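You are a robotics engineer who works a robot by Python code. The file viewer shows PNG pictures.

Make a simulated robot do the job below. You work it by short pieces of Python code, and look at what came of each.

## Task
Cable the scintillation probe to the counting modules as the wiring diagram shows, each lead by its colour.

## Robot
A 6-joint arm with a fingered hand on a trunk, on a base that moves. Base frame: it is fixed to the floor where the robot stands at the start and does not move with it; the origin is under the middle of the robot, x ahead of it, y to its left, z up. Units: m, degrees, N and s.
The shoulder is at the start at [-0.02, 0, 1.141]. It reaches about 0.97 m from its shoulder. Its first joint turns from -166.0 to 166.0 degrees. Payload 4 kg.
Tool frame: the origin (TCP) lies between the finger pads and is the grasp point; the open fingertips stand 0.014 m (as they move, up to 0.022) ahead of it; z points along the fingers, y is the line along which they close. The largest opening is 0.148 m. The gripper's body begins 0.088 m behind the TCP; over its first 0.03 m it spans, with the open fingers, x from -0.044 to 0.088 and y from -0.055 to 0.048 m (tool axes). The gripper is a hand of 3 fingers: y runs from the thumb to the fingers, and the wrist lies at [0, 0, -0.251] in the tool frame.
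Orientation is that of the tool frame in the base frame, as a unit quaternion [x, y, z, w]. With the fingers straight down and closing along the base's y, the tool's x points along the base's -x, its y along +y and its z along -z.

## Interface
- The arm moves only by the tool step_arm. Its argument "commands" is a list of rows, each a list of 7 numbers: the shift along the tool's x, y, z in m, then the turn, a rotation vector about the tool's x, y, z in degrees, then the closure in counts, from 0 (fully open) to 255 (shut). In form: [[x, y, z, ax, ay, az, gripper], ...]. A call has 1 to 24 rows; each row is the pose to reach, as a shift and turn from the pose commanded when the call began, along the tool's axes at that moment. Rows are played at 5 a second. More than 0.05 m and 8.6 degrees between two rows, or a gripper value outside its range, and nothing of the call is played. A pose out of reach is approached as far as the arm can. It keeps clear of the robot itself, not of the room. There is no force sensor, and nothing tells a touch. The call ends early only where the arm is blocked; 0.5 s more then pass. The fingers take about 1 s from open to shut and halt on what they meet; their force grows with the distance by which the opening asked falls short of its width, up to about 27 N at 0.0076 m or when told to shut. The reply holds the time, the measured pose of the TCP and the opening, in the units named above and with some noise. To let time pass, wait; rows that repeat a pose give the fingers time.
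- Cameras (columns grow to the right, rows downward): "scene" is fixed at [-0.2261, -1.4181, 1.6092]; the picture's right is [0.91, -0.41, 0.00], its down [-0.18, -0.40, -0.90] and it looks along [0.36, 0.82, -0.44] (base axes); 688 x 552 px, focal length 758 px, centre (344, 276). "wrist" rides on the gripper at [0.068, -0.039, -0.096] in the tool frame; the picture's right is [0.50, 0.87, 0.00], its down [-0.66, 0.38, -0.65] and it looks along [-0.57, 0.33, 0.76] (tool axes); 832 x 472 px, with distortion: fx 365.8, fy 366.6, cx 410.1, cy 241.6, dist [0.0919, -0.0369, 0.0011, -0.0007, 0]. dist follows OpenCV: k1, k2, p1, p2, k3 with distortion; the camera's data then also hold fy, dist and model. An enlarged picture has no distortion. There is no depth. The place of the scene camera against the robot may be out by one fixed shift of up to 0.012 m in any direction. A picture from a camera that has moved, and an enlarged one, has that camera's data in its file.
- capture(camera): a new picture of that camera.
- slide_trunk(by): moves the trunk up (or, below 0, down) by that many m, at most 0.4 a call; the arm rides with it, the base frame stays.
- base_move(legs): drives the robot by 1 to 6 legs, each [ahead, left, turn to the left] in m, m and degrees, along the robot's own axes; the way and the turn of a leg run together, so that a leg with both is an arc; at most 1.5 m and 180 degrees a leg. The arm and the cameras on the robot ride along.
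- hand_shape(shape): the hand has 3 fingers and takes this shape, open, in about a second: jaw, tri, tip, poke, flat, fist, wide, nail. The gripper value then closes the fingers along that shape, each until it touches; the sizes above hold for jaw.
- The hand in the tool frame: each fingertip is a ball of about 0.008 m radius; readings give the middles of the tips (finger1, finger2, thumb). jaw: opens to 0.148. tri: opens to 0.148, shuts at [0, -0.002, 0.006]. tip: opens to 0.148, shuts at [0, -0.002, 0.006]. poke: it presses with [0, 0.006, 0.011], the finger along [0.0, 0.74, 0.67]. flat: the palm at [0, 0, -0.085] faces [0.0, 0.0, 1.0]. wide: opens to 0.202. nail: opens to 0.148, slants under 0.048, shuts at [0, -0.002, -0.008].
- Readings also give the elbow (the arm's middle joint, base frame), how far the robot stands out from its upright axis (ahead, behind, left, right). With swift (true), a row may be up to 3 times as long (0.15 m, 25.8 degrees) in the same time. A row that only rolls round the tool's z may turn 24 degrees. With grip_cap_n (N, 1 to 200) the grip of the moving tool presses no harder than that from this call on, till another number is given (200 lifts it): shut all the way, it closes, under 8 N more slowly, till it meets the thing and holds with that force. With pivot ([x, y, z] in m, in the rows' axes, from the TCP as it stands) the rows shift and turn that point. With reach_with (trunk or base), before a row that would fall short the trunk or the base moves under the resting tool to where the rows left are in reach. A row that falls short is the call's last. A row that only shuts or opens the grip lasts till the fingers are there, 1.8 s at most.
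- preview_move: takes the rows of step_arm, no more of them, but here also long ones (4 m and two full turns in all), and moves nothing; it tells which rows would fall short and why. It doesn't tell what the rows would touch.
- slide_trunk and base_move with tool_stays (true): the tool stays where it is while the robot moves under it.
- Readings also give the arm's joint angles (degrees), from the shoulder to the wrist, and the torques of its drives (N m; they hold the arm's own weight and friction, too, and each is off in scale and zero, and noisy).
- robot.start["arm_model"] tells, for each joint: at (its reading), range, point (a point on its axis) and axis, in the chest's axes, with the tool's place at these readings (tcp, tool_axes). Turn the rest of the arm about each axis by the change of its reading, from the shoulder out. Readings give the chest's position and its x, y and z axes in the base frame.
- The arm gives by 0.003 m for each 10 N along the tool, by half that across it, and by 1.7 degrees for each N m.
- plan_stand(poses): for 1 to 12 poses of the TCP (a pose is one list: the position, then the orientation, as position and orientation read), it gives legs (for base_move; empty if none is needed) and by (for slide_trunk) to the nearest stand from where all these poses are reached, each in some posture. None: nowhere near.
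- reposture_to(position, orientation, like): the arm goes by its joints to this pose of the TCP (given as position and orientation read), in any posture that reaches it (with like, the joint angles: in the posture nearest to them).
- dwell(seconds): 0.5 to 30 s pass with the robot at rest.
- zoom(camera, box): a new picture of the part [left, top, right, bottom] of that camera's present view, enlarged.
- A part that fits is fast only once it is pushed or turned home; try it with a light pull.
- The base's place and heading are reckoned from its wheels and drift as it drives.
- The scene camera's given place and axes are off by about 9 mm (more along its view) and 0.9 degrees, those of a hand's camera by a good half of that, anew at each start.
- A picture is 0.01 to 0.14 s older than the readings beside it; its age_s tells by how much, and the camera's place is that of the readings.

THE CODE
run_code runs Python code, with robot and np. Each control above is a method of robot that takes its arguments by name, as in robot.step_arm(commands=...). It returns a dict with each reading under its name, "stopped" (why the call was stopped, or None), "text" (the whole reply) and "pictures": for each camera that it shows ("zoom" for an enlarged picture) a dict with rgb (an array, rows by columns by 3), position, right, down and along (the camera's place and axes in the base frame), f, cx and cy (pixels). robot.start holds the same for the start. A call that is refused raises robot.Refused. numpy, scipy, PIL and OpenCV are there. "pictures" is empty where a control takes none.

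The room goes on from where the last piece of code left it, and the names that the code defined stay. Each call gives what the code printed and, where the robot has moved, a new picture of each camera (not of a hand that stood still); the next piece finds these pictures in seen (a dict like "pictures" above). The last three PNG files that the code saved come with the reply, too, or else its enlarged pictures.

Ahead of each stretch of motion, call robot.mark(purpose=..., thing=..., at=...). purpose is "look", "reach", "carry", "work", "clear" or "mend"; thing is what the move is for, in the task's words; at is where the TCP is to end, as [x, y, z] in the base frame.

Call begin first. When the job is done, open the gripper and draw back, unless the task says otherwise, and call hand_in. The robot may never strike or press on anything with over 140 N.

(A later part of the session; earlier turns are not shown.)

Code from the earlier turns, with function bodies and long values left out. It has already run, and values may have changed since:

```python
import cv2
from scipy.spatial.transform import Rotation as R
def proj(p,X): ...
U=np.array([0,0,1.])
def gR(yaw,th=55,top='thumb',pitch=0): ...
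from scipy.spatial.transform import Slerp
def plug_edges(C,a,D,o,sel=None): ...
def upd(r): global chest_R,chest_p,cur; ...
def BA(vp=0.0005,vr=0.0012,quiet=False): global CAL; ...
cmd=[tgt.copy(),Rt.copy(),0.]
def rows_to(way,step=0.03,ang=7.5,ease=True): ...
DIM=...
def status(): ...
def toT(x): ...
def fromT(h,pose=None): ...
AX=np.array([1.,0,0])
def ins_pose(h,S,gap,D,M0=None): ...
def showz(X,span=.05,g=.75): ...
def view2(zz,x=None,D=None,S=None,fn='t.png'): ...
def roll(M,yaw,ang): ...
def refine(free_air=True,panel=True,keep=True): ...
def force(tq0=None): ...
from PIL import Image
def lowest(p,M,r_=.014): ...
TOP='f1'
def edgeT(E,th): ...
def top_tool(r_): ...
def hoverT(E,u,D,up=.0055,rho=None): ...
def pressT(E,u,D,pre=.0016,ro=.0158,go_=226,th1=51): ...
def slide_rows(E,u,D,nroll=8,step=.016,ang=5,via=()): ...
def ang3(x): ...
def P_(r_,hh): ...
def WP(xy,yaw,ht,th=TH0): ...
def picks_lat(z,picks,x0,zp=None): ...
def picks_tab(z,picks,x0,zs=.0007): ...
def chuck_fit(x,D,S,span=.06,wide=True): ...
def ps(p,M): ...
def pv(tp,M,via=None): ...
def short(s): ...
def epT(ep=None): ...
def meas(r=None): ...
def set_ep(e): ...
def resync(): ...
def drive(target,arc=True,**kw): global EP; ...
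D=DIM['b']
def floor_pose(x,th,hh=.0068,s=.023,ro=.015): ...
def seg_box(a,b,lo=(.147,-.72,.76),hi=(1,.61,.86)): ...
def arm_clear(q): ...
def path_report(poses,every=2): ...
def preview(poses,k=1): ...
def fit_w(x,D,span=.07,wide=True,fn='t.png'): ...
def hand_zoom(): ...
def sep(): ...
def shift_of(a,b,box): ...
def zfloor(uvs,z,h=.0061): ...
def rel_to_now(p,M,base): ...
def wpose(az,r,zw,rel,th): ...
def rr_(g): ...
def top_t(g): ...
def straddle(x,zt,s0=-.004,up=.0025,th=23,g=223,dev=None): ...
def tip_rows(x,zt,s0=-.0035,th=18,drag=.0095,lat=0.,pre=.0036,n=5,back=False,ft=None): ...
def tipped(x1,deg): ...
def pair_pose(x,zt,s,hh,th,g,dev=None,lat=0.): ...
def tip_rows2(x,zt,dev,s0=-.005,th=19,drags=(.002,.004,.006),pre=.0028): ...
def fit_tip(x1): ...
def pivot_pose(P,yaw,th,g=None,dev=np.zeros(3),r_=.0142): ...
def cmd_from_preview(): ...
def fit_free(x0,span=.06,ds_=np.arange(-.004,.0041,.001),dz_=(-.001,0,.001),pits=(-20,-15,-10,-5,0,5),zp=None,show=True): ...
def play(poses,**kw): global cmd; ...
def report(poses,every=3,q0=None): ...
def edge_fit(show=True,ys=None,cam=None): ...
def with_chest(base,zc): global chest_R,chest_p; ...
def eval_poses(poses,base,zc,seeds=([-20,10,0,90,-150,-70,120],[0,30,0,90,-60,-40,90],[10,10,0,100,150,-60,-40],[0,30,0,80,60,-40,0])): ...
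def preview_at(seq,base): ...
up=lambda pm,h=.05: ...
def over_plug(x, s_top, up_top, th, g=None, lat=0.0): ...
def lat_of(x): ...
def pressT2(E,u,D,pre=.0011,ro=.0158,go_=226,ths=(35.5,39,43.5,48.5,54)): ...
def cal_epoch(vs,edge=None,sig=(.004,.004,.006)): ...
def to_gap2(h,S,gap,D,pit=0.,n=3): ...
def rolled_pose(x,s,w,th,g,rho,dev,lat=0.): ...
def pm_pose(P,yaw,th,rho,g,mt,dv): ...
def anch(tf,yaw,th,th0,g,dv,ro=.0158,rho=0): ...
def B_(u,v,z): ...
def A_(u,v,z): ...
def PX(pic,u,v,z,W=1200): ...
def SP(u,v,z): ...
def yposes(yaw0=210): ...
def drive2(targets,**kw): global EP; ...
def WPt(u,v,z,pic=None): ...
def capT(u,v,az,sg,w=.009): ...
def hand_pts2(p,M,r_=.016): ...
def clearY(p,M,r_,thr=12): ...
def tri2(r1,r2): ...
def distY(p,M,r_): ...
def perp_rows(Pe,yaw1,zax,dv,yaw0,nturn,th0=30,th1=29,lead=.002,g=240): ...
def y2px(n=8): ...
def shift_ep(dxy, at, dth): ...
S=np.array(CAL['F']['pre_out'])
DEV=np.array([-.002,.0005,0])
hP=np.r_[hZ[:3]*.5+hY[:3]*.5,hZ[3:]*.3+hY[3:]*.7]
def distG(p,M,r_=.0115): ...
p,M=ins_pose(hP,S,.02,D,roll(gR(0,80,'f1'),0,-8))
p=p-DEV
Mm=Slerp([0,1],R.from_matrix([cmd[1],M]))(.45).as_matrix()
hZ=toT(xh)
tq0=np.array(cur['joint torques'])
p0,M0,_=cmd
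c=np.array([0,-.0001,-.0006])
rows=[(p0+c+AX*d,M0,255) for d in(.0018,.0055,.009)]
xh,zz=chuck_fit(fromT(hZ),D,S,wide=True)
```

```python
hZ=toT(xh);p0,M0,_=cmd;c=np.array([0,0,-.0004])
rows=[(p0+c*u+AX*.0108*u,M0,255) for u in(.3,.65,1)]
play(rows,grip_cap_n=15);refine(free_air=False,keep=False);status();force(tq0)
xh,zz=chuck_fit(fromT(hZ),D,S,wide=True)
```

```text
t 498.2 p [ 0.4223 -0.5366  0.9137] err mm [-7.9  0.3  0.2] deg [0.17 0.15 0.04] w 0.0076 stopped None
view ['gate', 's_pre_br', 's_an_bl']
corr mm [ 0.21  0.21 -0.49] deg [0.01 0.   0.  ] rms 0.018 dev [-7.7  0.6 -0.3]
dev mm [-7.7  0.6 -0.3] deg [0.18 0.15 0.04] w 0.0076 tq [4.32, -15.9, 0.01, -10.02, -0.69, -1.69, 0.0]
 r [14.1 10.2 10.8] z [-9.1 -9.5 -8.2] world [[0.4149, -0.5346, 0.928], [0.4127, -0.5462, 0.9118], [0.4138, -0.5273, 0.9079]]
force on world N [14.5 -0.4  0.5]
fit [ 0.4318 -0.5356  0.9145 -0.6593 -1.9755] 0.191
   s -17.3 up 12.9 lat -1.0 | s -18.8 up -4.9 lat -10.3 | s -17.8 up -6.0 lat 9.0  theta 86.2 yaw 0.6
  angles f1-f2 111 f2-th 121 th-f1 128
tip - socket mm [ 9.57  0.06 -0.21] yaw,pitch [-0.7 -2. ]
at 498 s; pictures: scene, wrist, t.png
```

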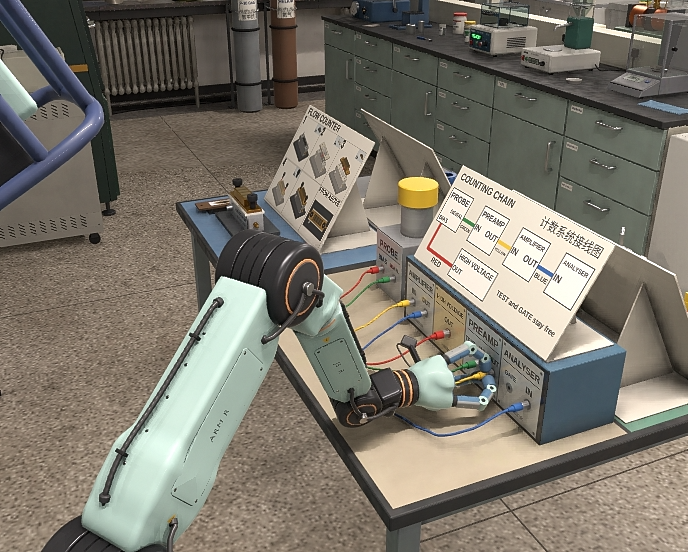

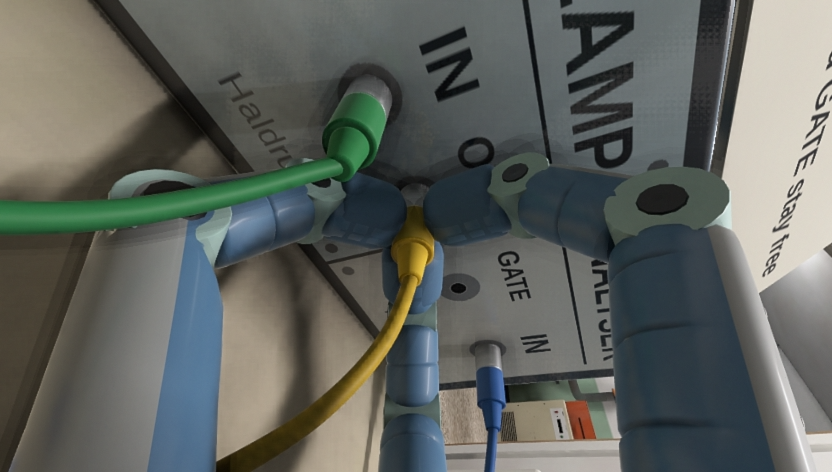

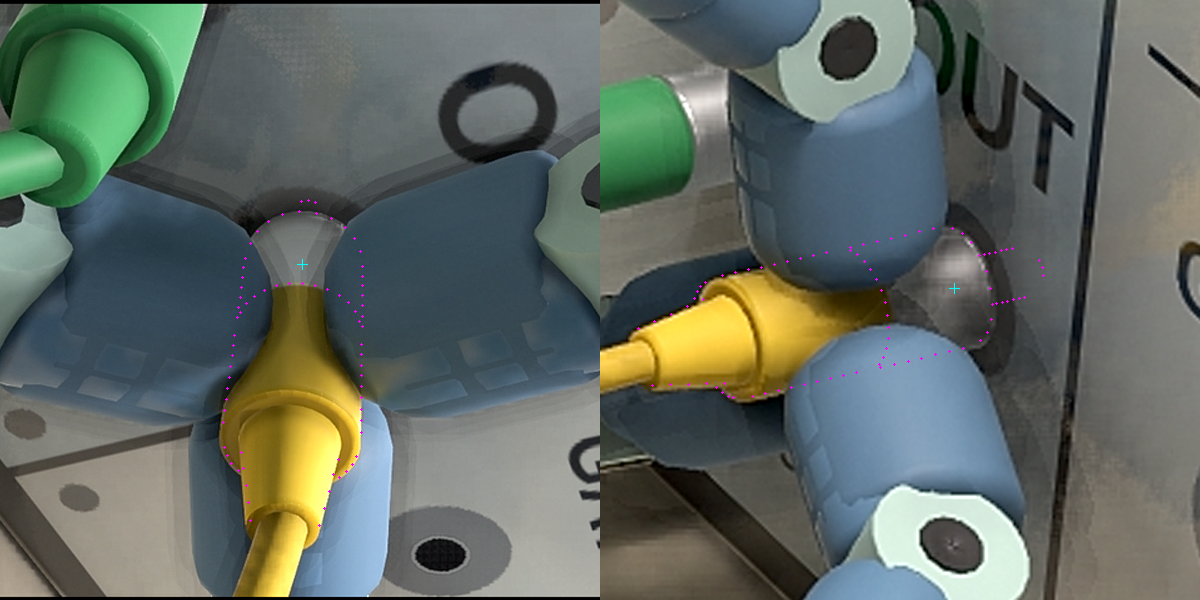

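```python
hZ=toT(xh);p0,M0,_=cmd
rows=[(p0-AX*.0045,M0,255),(p0-AX*.009,M0,255)]
play(rows,grip_cap_n=15);refine(free_air=False,keep=False);status();force(tq0)
xh,zz=chuck_fit(fromT(hZ),D,S,wide=False)
p0,M0,_=cmd
for d in(0,.01,.02,.03,.04):print(d,distG(p0+[-d,-min(d*.12,.004),min(d*.08,.003)],M0,.019),min(lowest(p0,M0,.019).values()))
```

```text
t 499.1 p [ 0.4219 -0.5366  0.9132] err mm [ 0.7  0.3 -0.3] deg [ 0.2   0.09 -0.07] w 0.0067 stopped None
view ['gate', 's_pre_br', 's_pre_tr', 's_an_bl']
corr mm [-0.61  0.13 -0.43] deg [-0.01  0.02 -0.01] rms 0.031 dev [ 0.   0.4 -0.7]
dev mm [ 0.   0.4 -0.7] deg [ 0.19  0.11 -0.07] w 0.0067 tq [-0.19, -15.29, 0.08, -5.8, -0.28, -1.24, -0.11]
 r [14.1  9.8 11.7] z [-9.1 -7.5 -8.6] world [[0.4137, -0.5347, 0.9276], [0.4135, -0.5459, 0.9112], [0.4122, -0.5267, 0.907]]
force on world N [-2.4 -0.1  0.6]
fit [ 0.4316 -0.5355  0.9143 -0.2954 -1.8812] 0.188
   s -18.4 up 12.7 lat -1.1 | s -18.0 up -5.2 lat -9.9 | s -19.3 up -6.7 lat 9.7  theta 86.1 yaw 0.1
  angles f1-f2 113 f2-th 118 th-f1 130
tip - socket mm [ 9.46  0.21 -0.37] yaw,pitch [-0.3 -1.9]
0 {'thtip': np.float64(6.4), 'thk1': np.float64(6.6), 'thmid': np.float64(13.6)} 8
0.01 {'thtip': np.float64(8.2), 'thk1': np.float64(7.7)} 8
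0.02 {'thtip': np.float64(9.3), 'thk1': np.float64(10.1)} 8
0.03 {'thtip': np.float64(13.9)} 8
0.04 {} 8
at 499 s; pictures: scene, wrist, t.png
```

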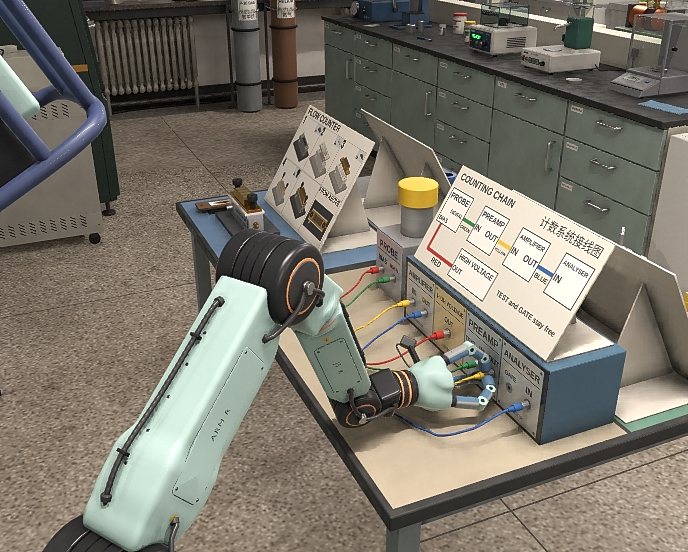

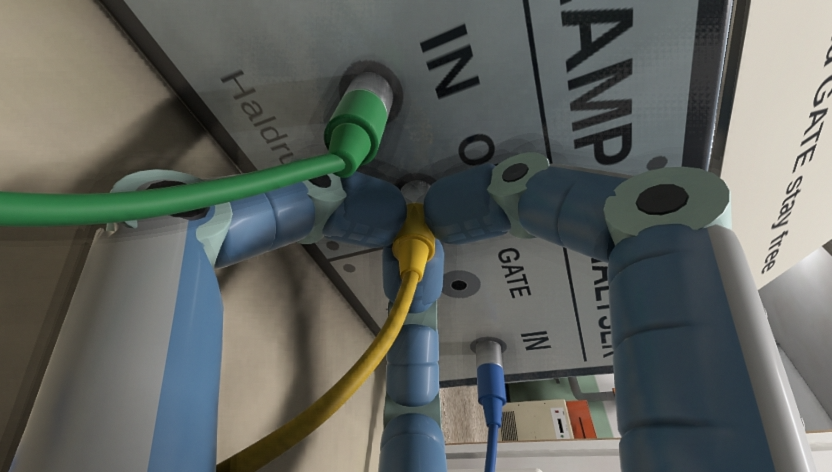

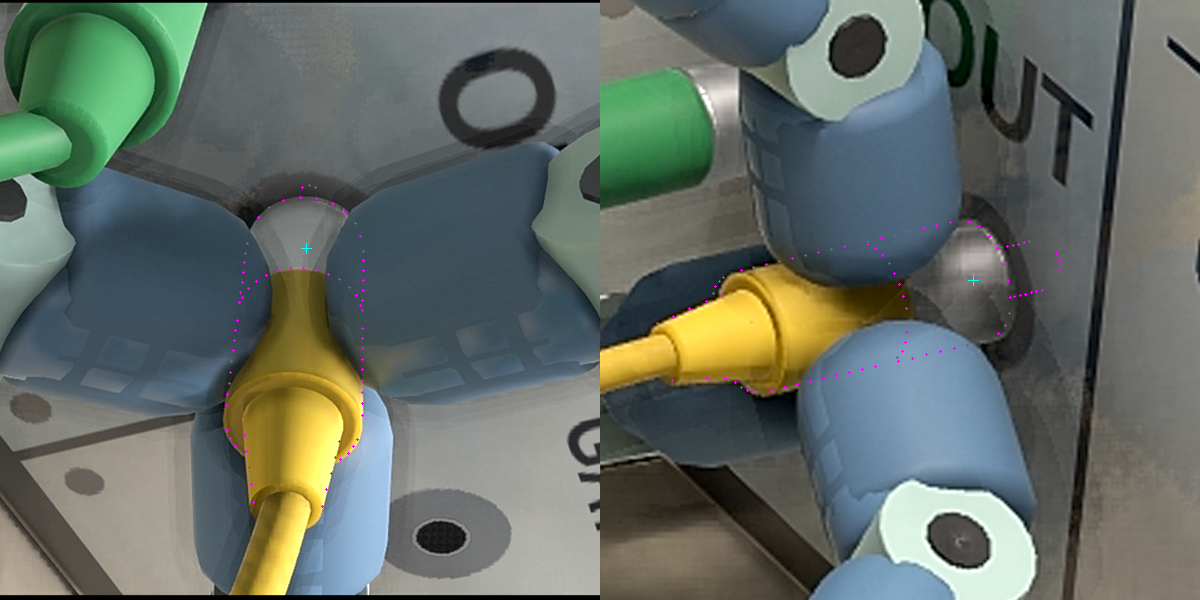

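```python
p0,M0,_=cmd;p0=p0+AX*.0008
rows=[(p0,M0,228),(p0,M0,214),(p0+[-.008,-.001,.001],M0,214),(p0+[-.022,-.003,.004],M0,214),(p0+[-.038,-.006,.011],M0,214),(p0+[-.056,-.010,.026],M0,214),(p0+[-.075,-.012,.048],M0,214)]
print([distG(r_[0],M0,.02) for r_ in rows])
robot.mark(purpose='clear',thing='yellow lead',at=rows[-1][0].tolist())
play(rows,grip_cap_n=15);status()
zz=showz(S-AX*.03+[0,.015,0],.14);view2(zz,np.r_[S,0,0],D,S)
```

```text
[{'thtip': np.float64(6.5), 'thk1': np.float64(7.1), 'thmid': np.float64(14.1)}, {'thtip': np.float64(6.5), 'thk1': np.float64(7.1), 'thmid': np.float64(14.1)}, {'thtip': np.float64(7.9), 'thk1': np.float64(7.9)}, {'thtip': np.float64(8.3), 'thk1': np.float64(9.3)}, {}, {}, {}]
t 501.6 p [ 0.3452 -0.5471  0.9601] err mm [-1.9  1.8 -1.4] deg [0.24 0.1  0.05] w 0.0245 stopped None
dev mm [-1.9  1.8 -1.4] deg [0.24 0.1  0.05] w 0.0245 tq [0.4, -12.85, -0.05, -5.96, -0.3, -1.06, -0.08]
 r [20.2 19.2 20.6] z [-8.  -7.9 -7.9] world [[0.3393, -0.5439, 0.9808], [0.3364, -0.565, 0.954], [0.3363, -0.5305, 0.9487]]
at 502 s; pictures: scene, wrist, t.png
```

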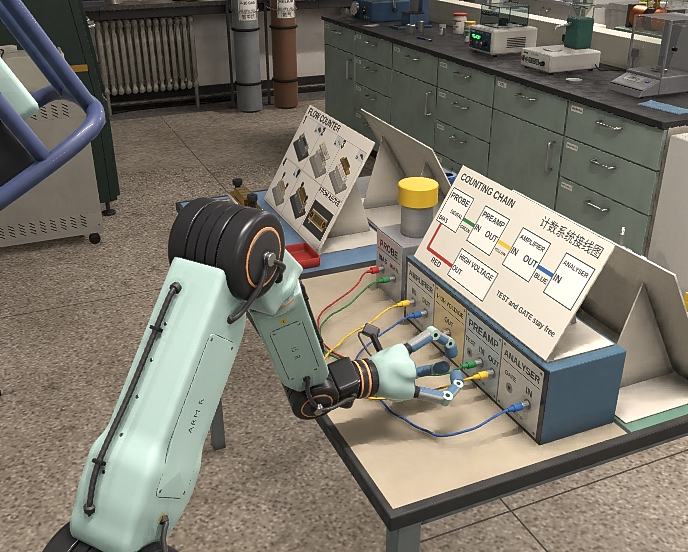

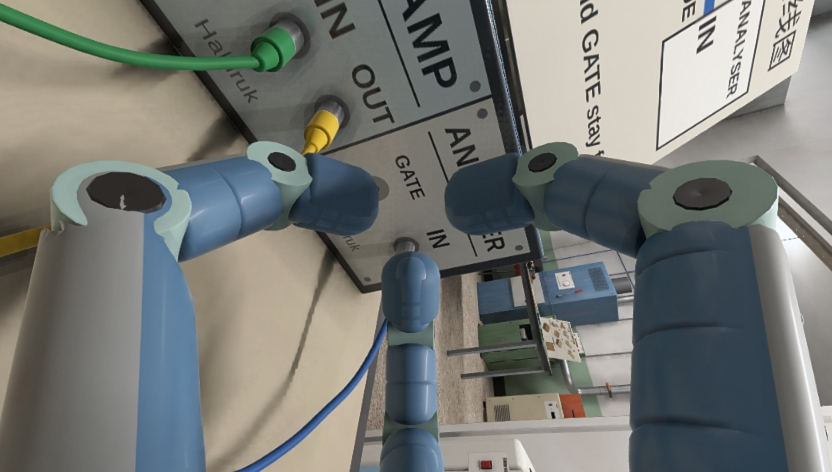

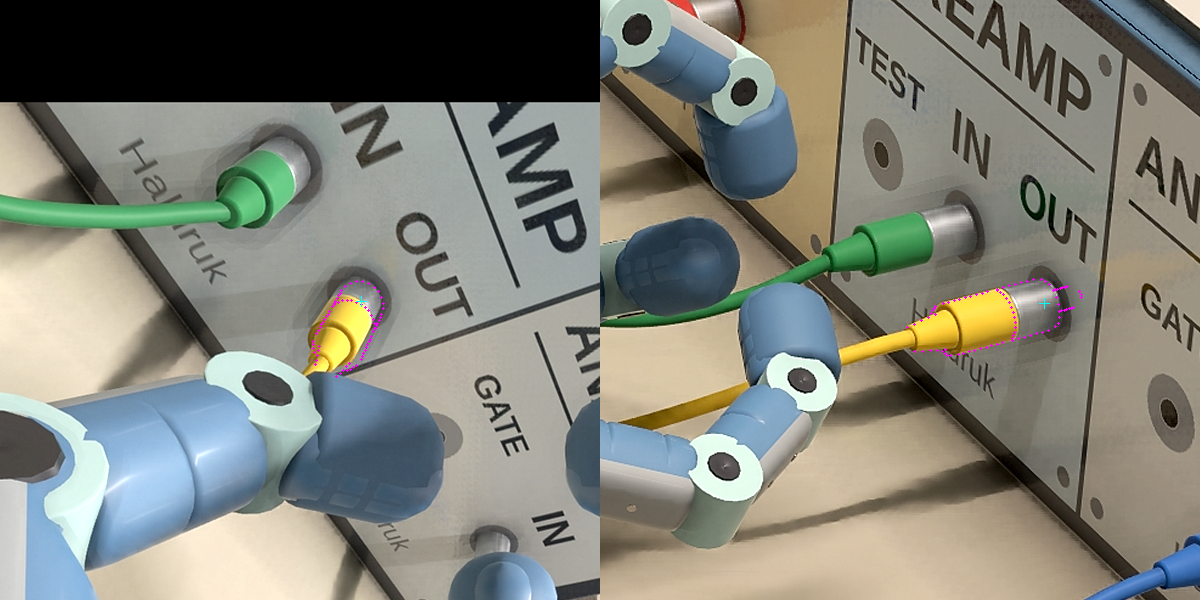

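```python
rows=rows_to([(np.array([.28,-.535,1.03]),roll(gR(0,80,TOP),0,-4),190),(np.array([.15,-.48,1.13]),gR(0,72,TOP),0)],step=.034)
report(rows,2);preview(rows)
robot.mark(purpose='clear',thing='yellow lead',at=rows[-1][0].tolist())
play(rows,grip_cap_n=15)
tiles=[]
for k_ in('bias','signal','amp_in','amp_out','hv','pre_in','pre_out','an_in'):
    C=np.array(CAL['F'][k_]);z=showz(C-AX*.018,.075)[1];Dk=DIM['b'] if k_ not in('bias','hv') else DIM[[q for q in DIM if q!='b'][0]]
    im=np.ascontiguousarray(z['rgb'])
    for u in proj(z,plug_edges(C,AX,Dk,z['position'])[0]):cv2.circle(im,(int(round(u[0])),int(round(u[1]))),1,(255,0,255),-1)
    im=cv2.resize(im[100:500],(450,300),interpolation=cv2.INTER_AREA);cv2.putText(im,k_,(5,22),0,.7,(255,255,255),2);tiles.append(im)
tiles.append(tiles[0]*0);Image.fromarray(np.vstack([np.hstack(tiles[i:i+3]) for i in(0,3,6)])).save('a.png')
b=robot.zoom(camera='scene',box=[270,150,620,480])['pictures']['zoom'];Image.fromarray(b['rgb']).resize((1300,1043),Image.BICUBIC).save('b.png')
```

```text
0 [ 0.329 -0.546  0.982] [ -9.  20. 117.  44. -60.  30.] 0.0 {}
2 [ 0.288 -0.537  1.023] [-13.  11. 121.  52. -57.  25.] 0.0 {}
4 [ 0.24  -0.522  1.064] [-20.   3. 122.  64. -55.  15.] 0.0 {}
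6 [ 0.193 -0.502  1.101] [-28.  -3. 121.  77. -57.   5.] 0.0 {}
8 [ 0.15 -0.48  1.13] [-37.  -6. 119.  87. -63.  -3.] 0.0 {}
9 every row is in reach
fingertips at the last pose, as now bent (base frame): [[0.118, -0.499, 1.152], [0.108, -0.516, 1.123], [0.109, -0.482, 1.123]]
t 503.8 p [ 0.1474 -0.4808  1.1302] err mm [-2.6 -0.8  0.2] deg [-0.23  0.16  0.06] w 0.14 stopped None
at 504 s; pictures: scene, wrist, a.png, b.png
```

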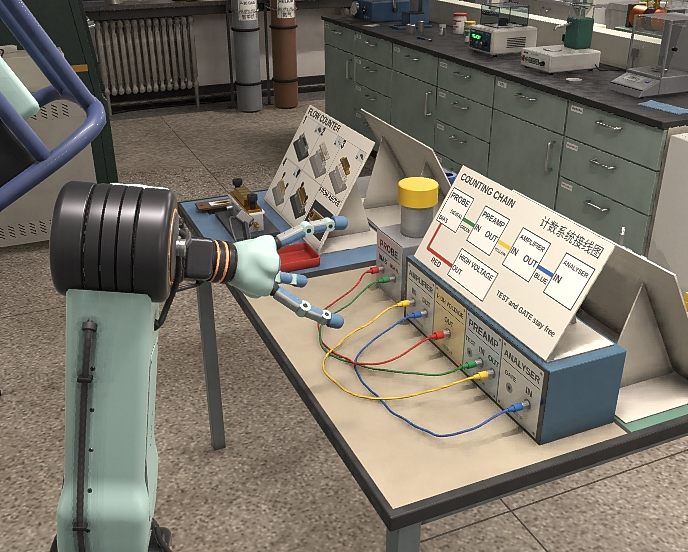

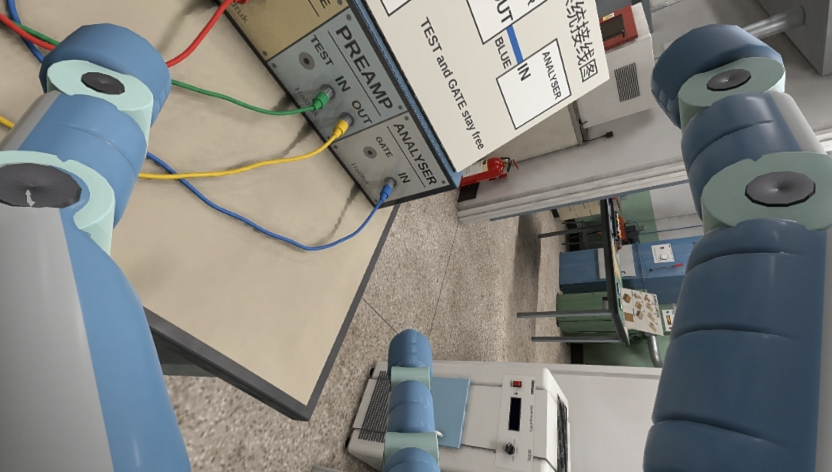

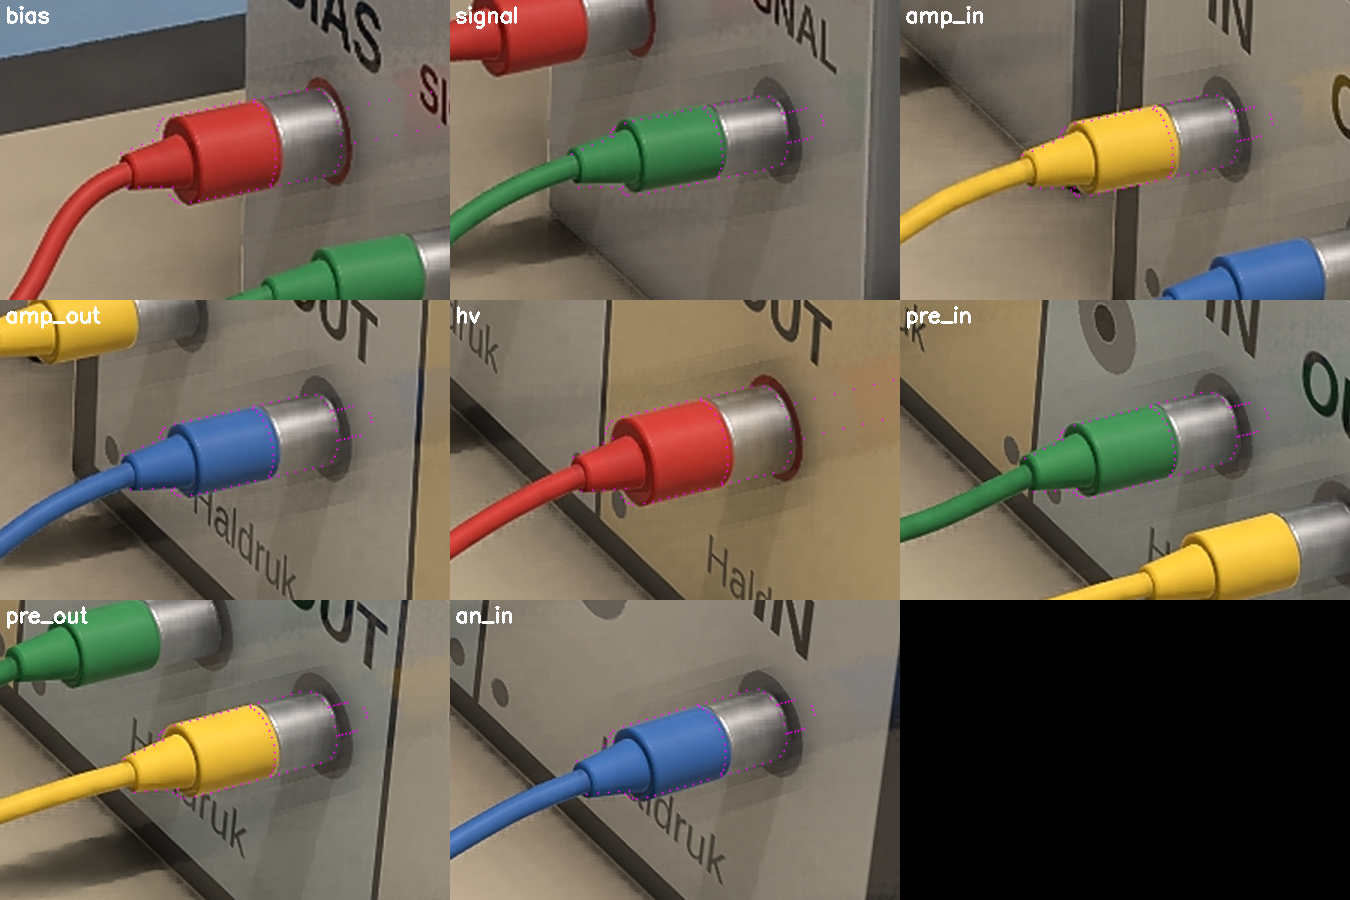

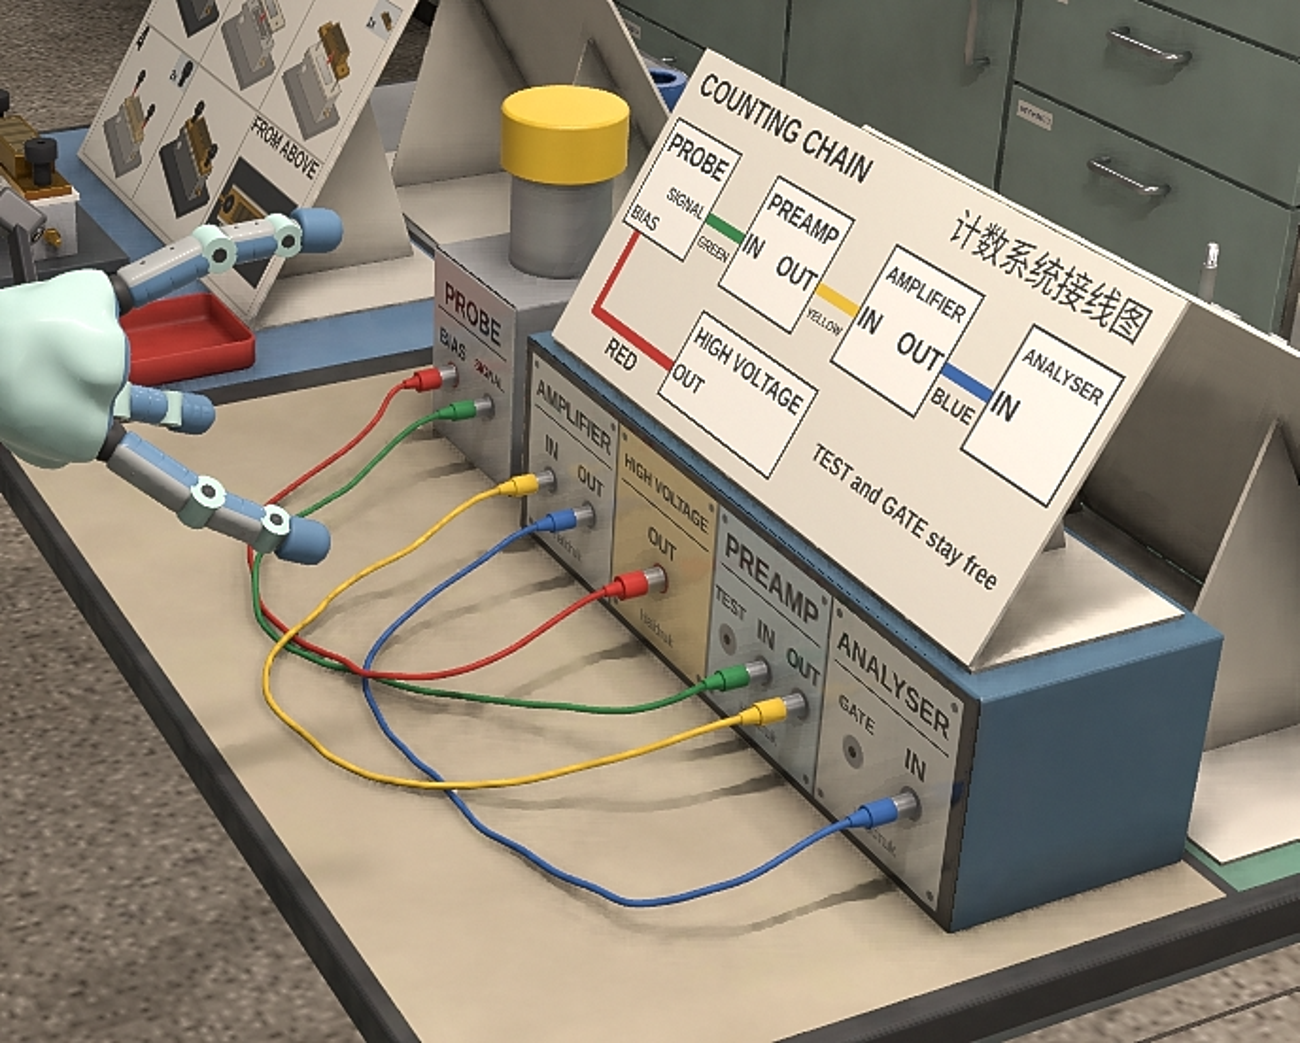

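```python
s0_=robot.start['pictures']['scene']['rgb'];s1_=robot.capture(camera='scene')['pictures']['scene']['rgb']
cr=lambda im:cv2.resize(im[90:460,170:688],None,fx=1.3,fy=1.3,interpolation=cv2.INTER_CUBIC)
Image.fromarray(np.hstack([cr(s0_),cr(s1_)])).save('a.png')
```

```text
at 504 s; pictures: a.png
```

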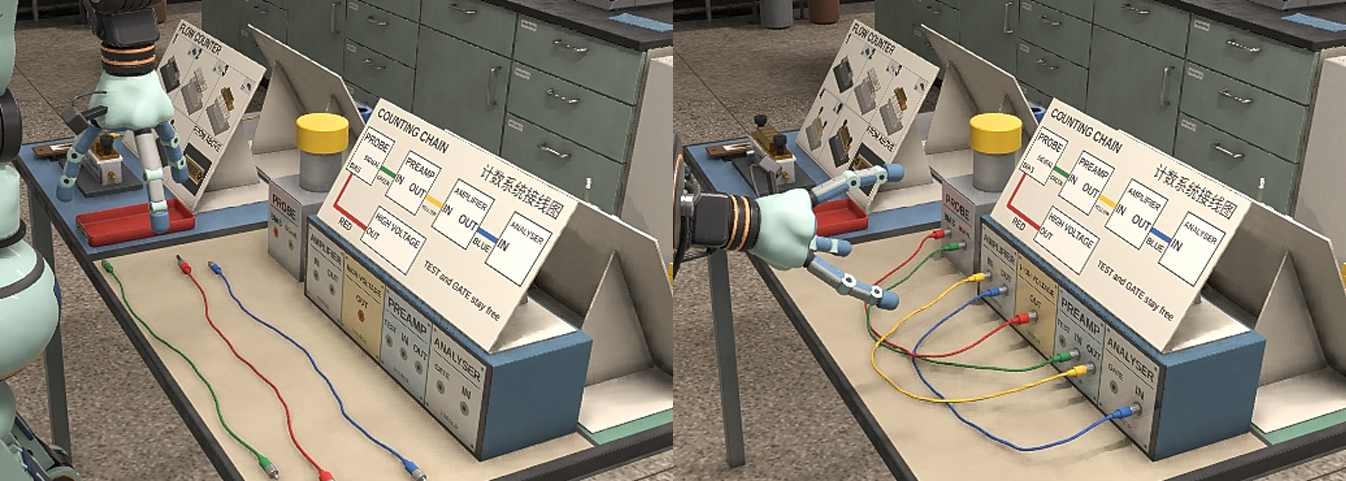

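Request:
hand_in()

```text
Handed in.
```

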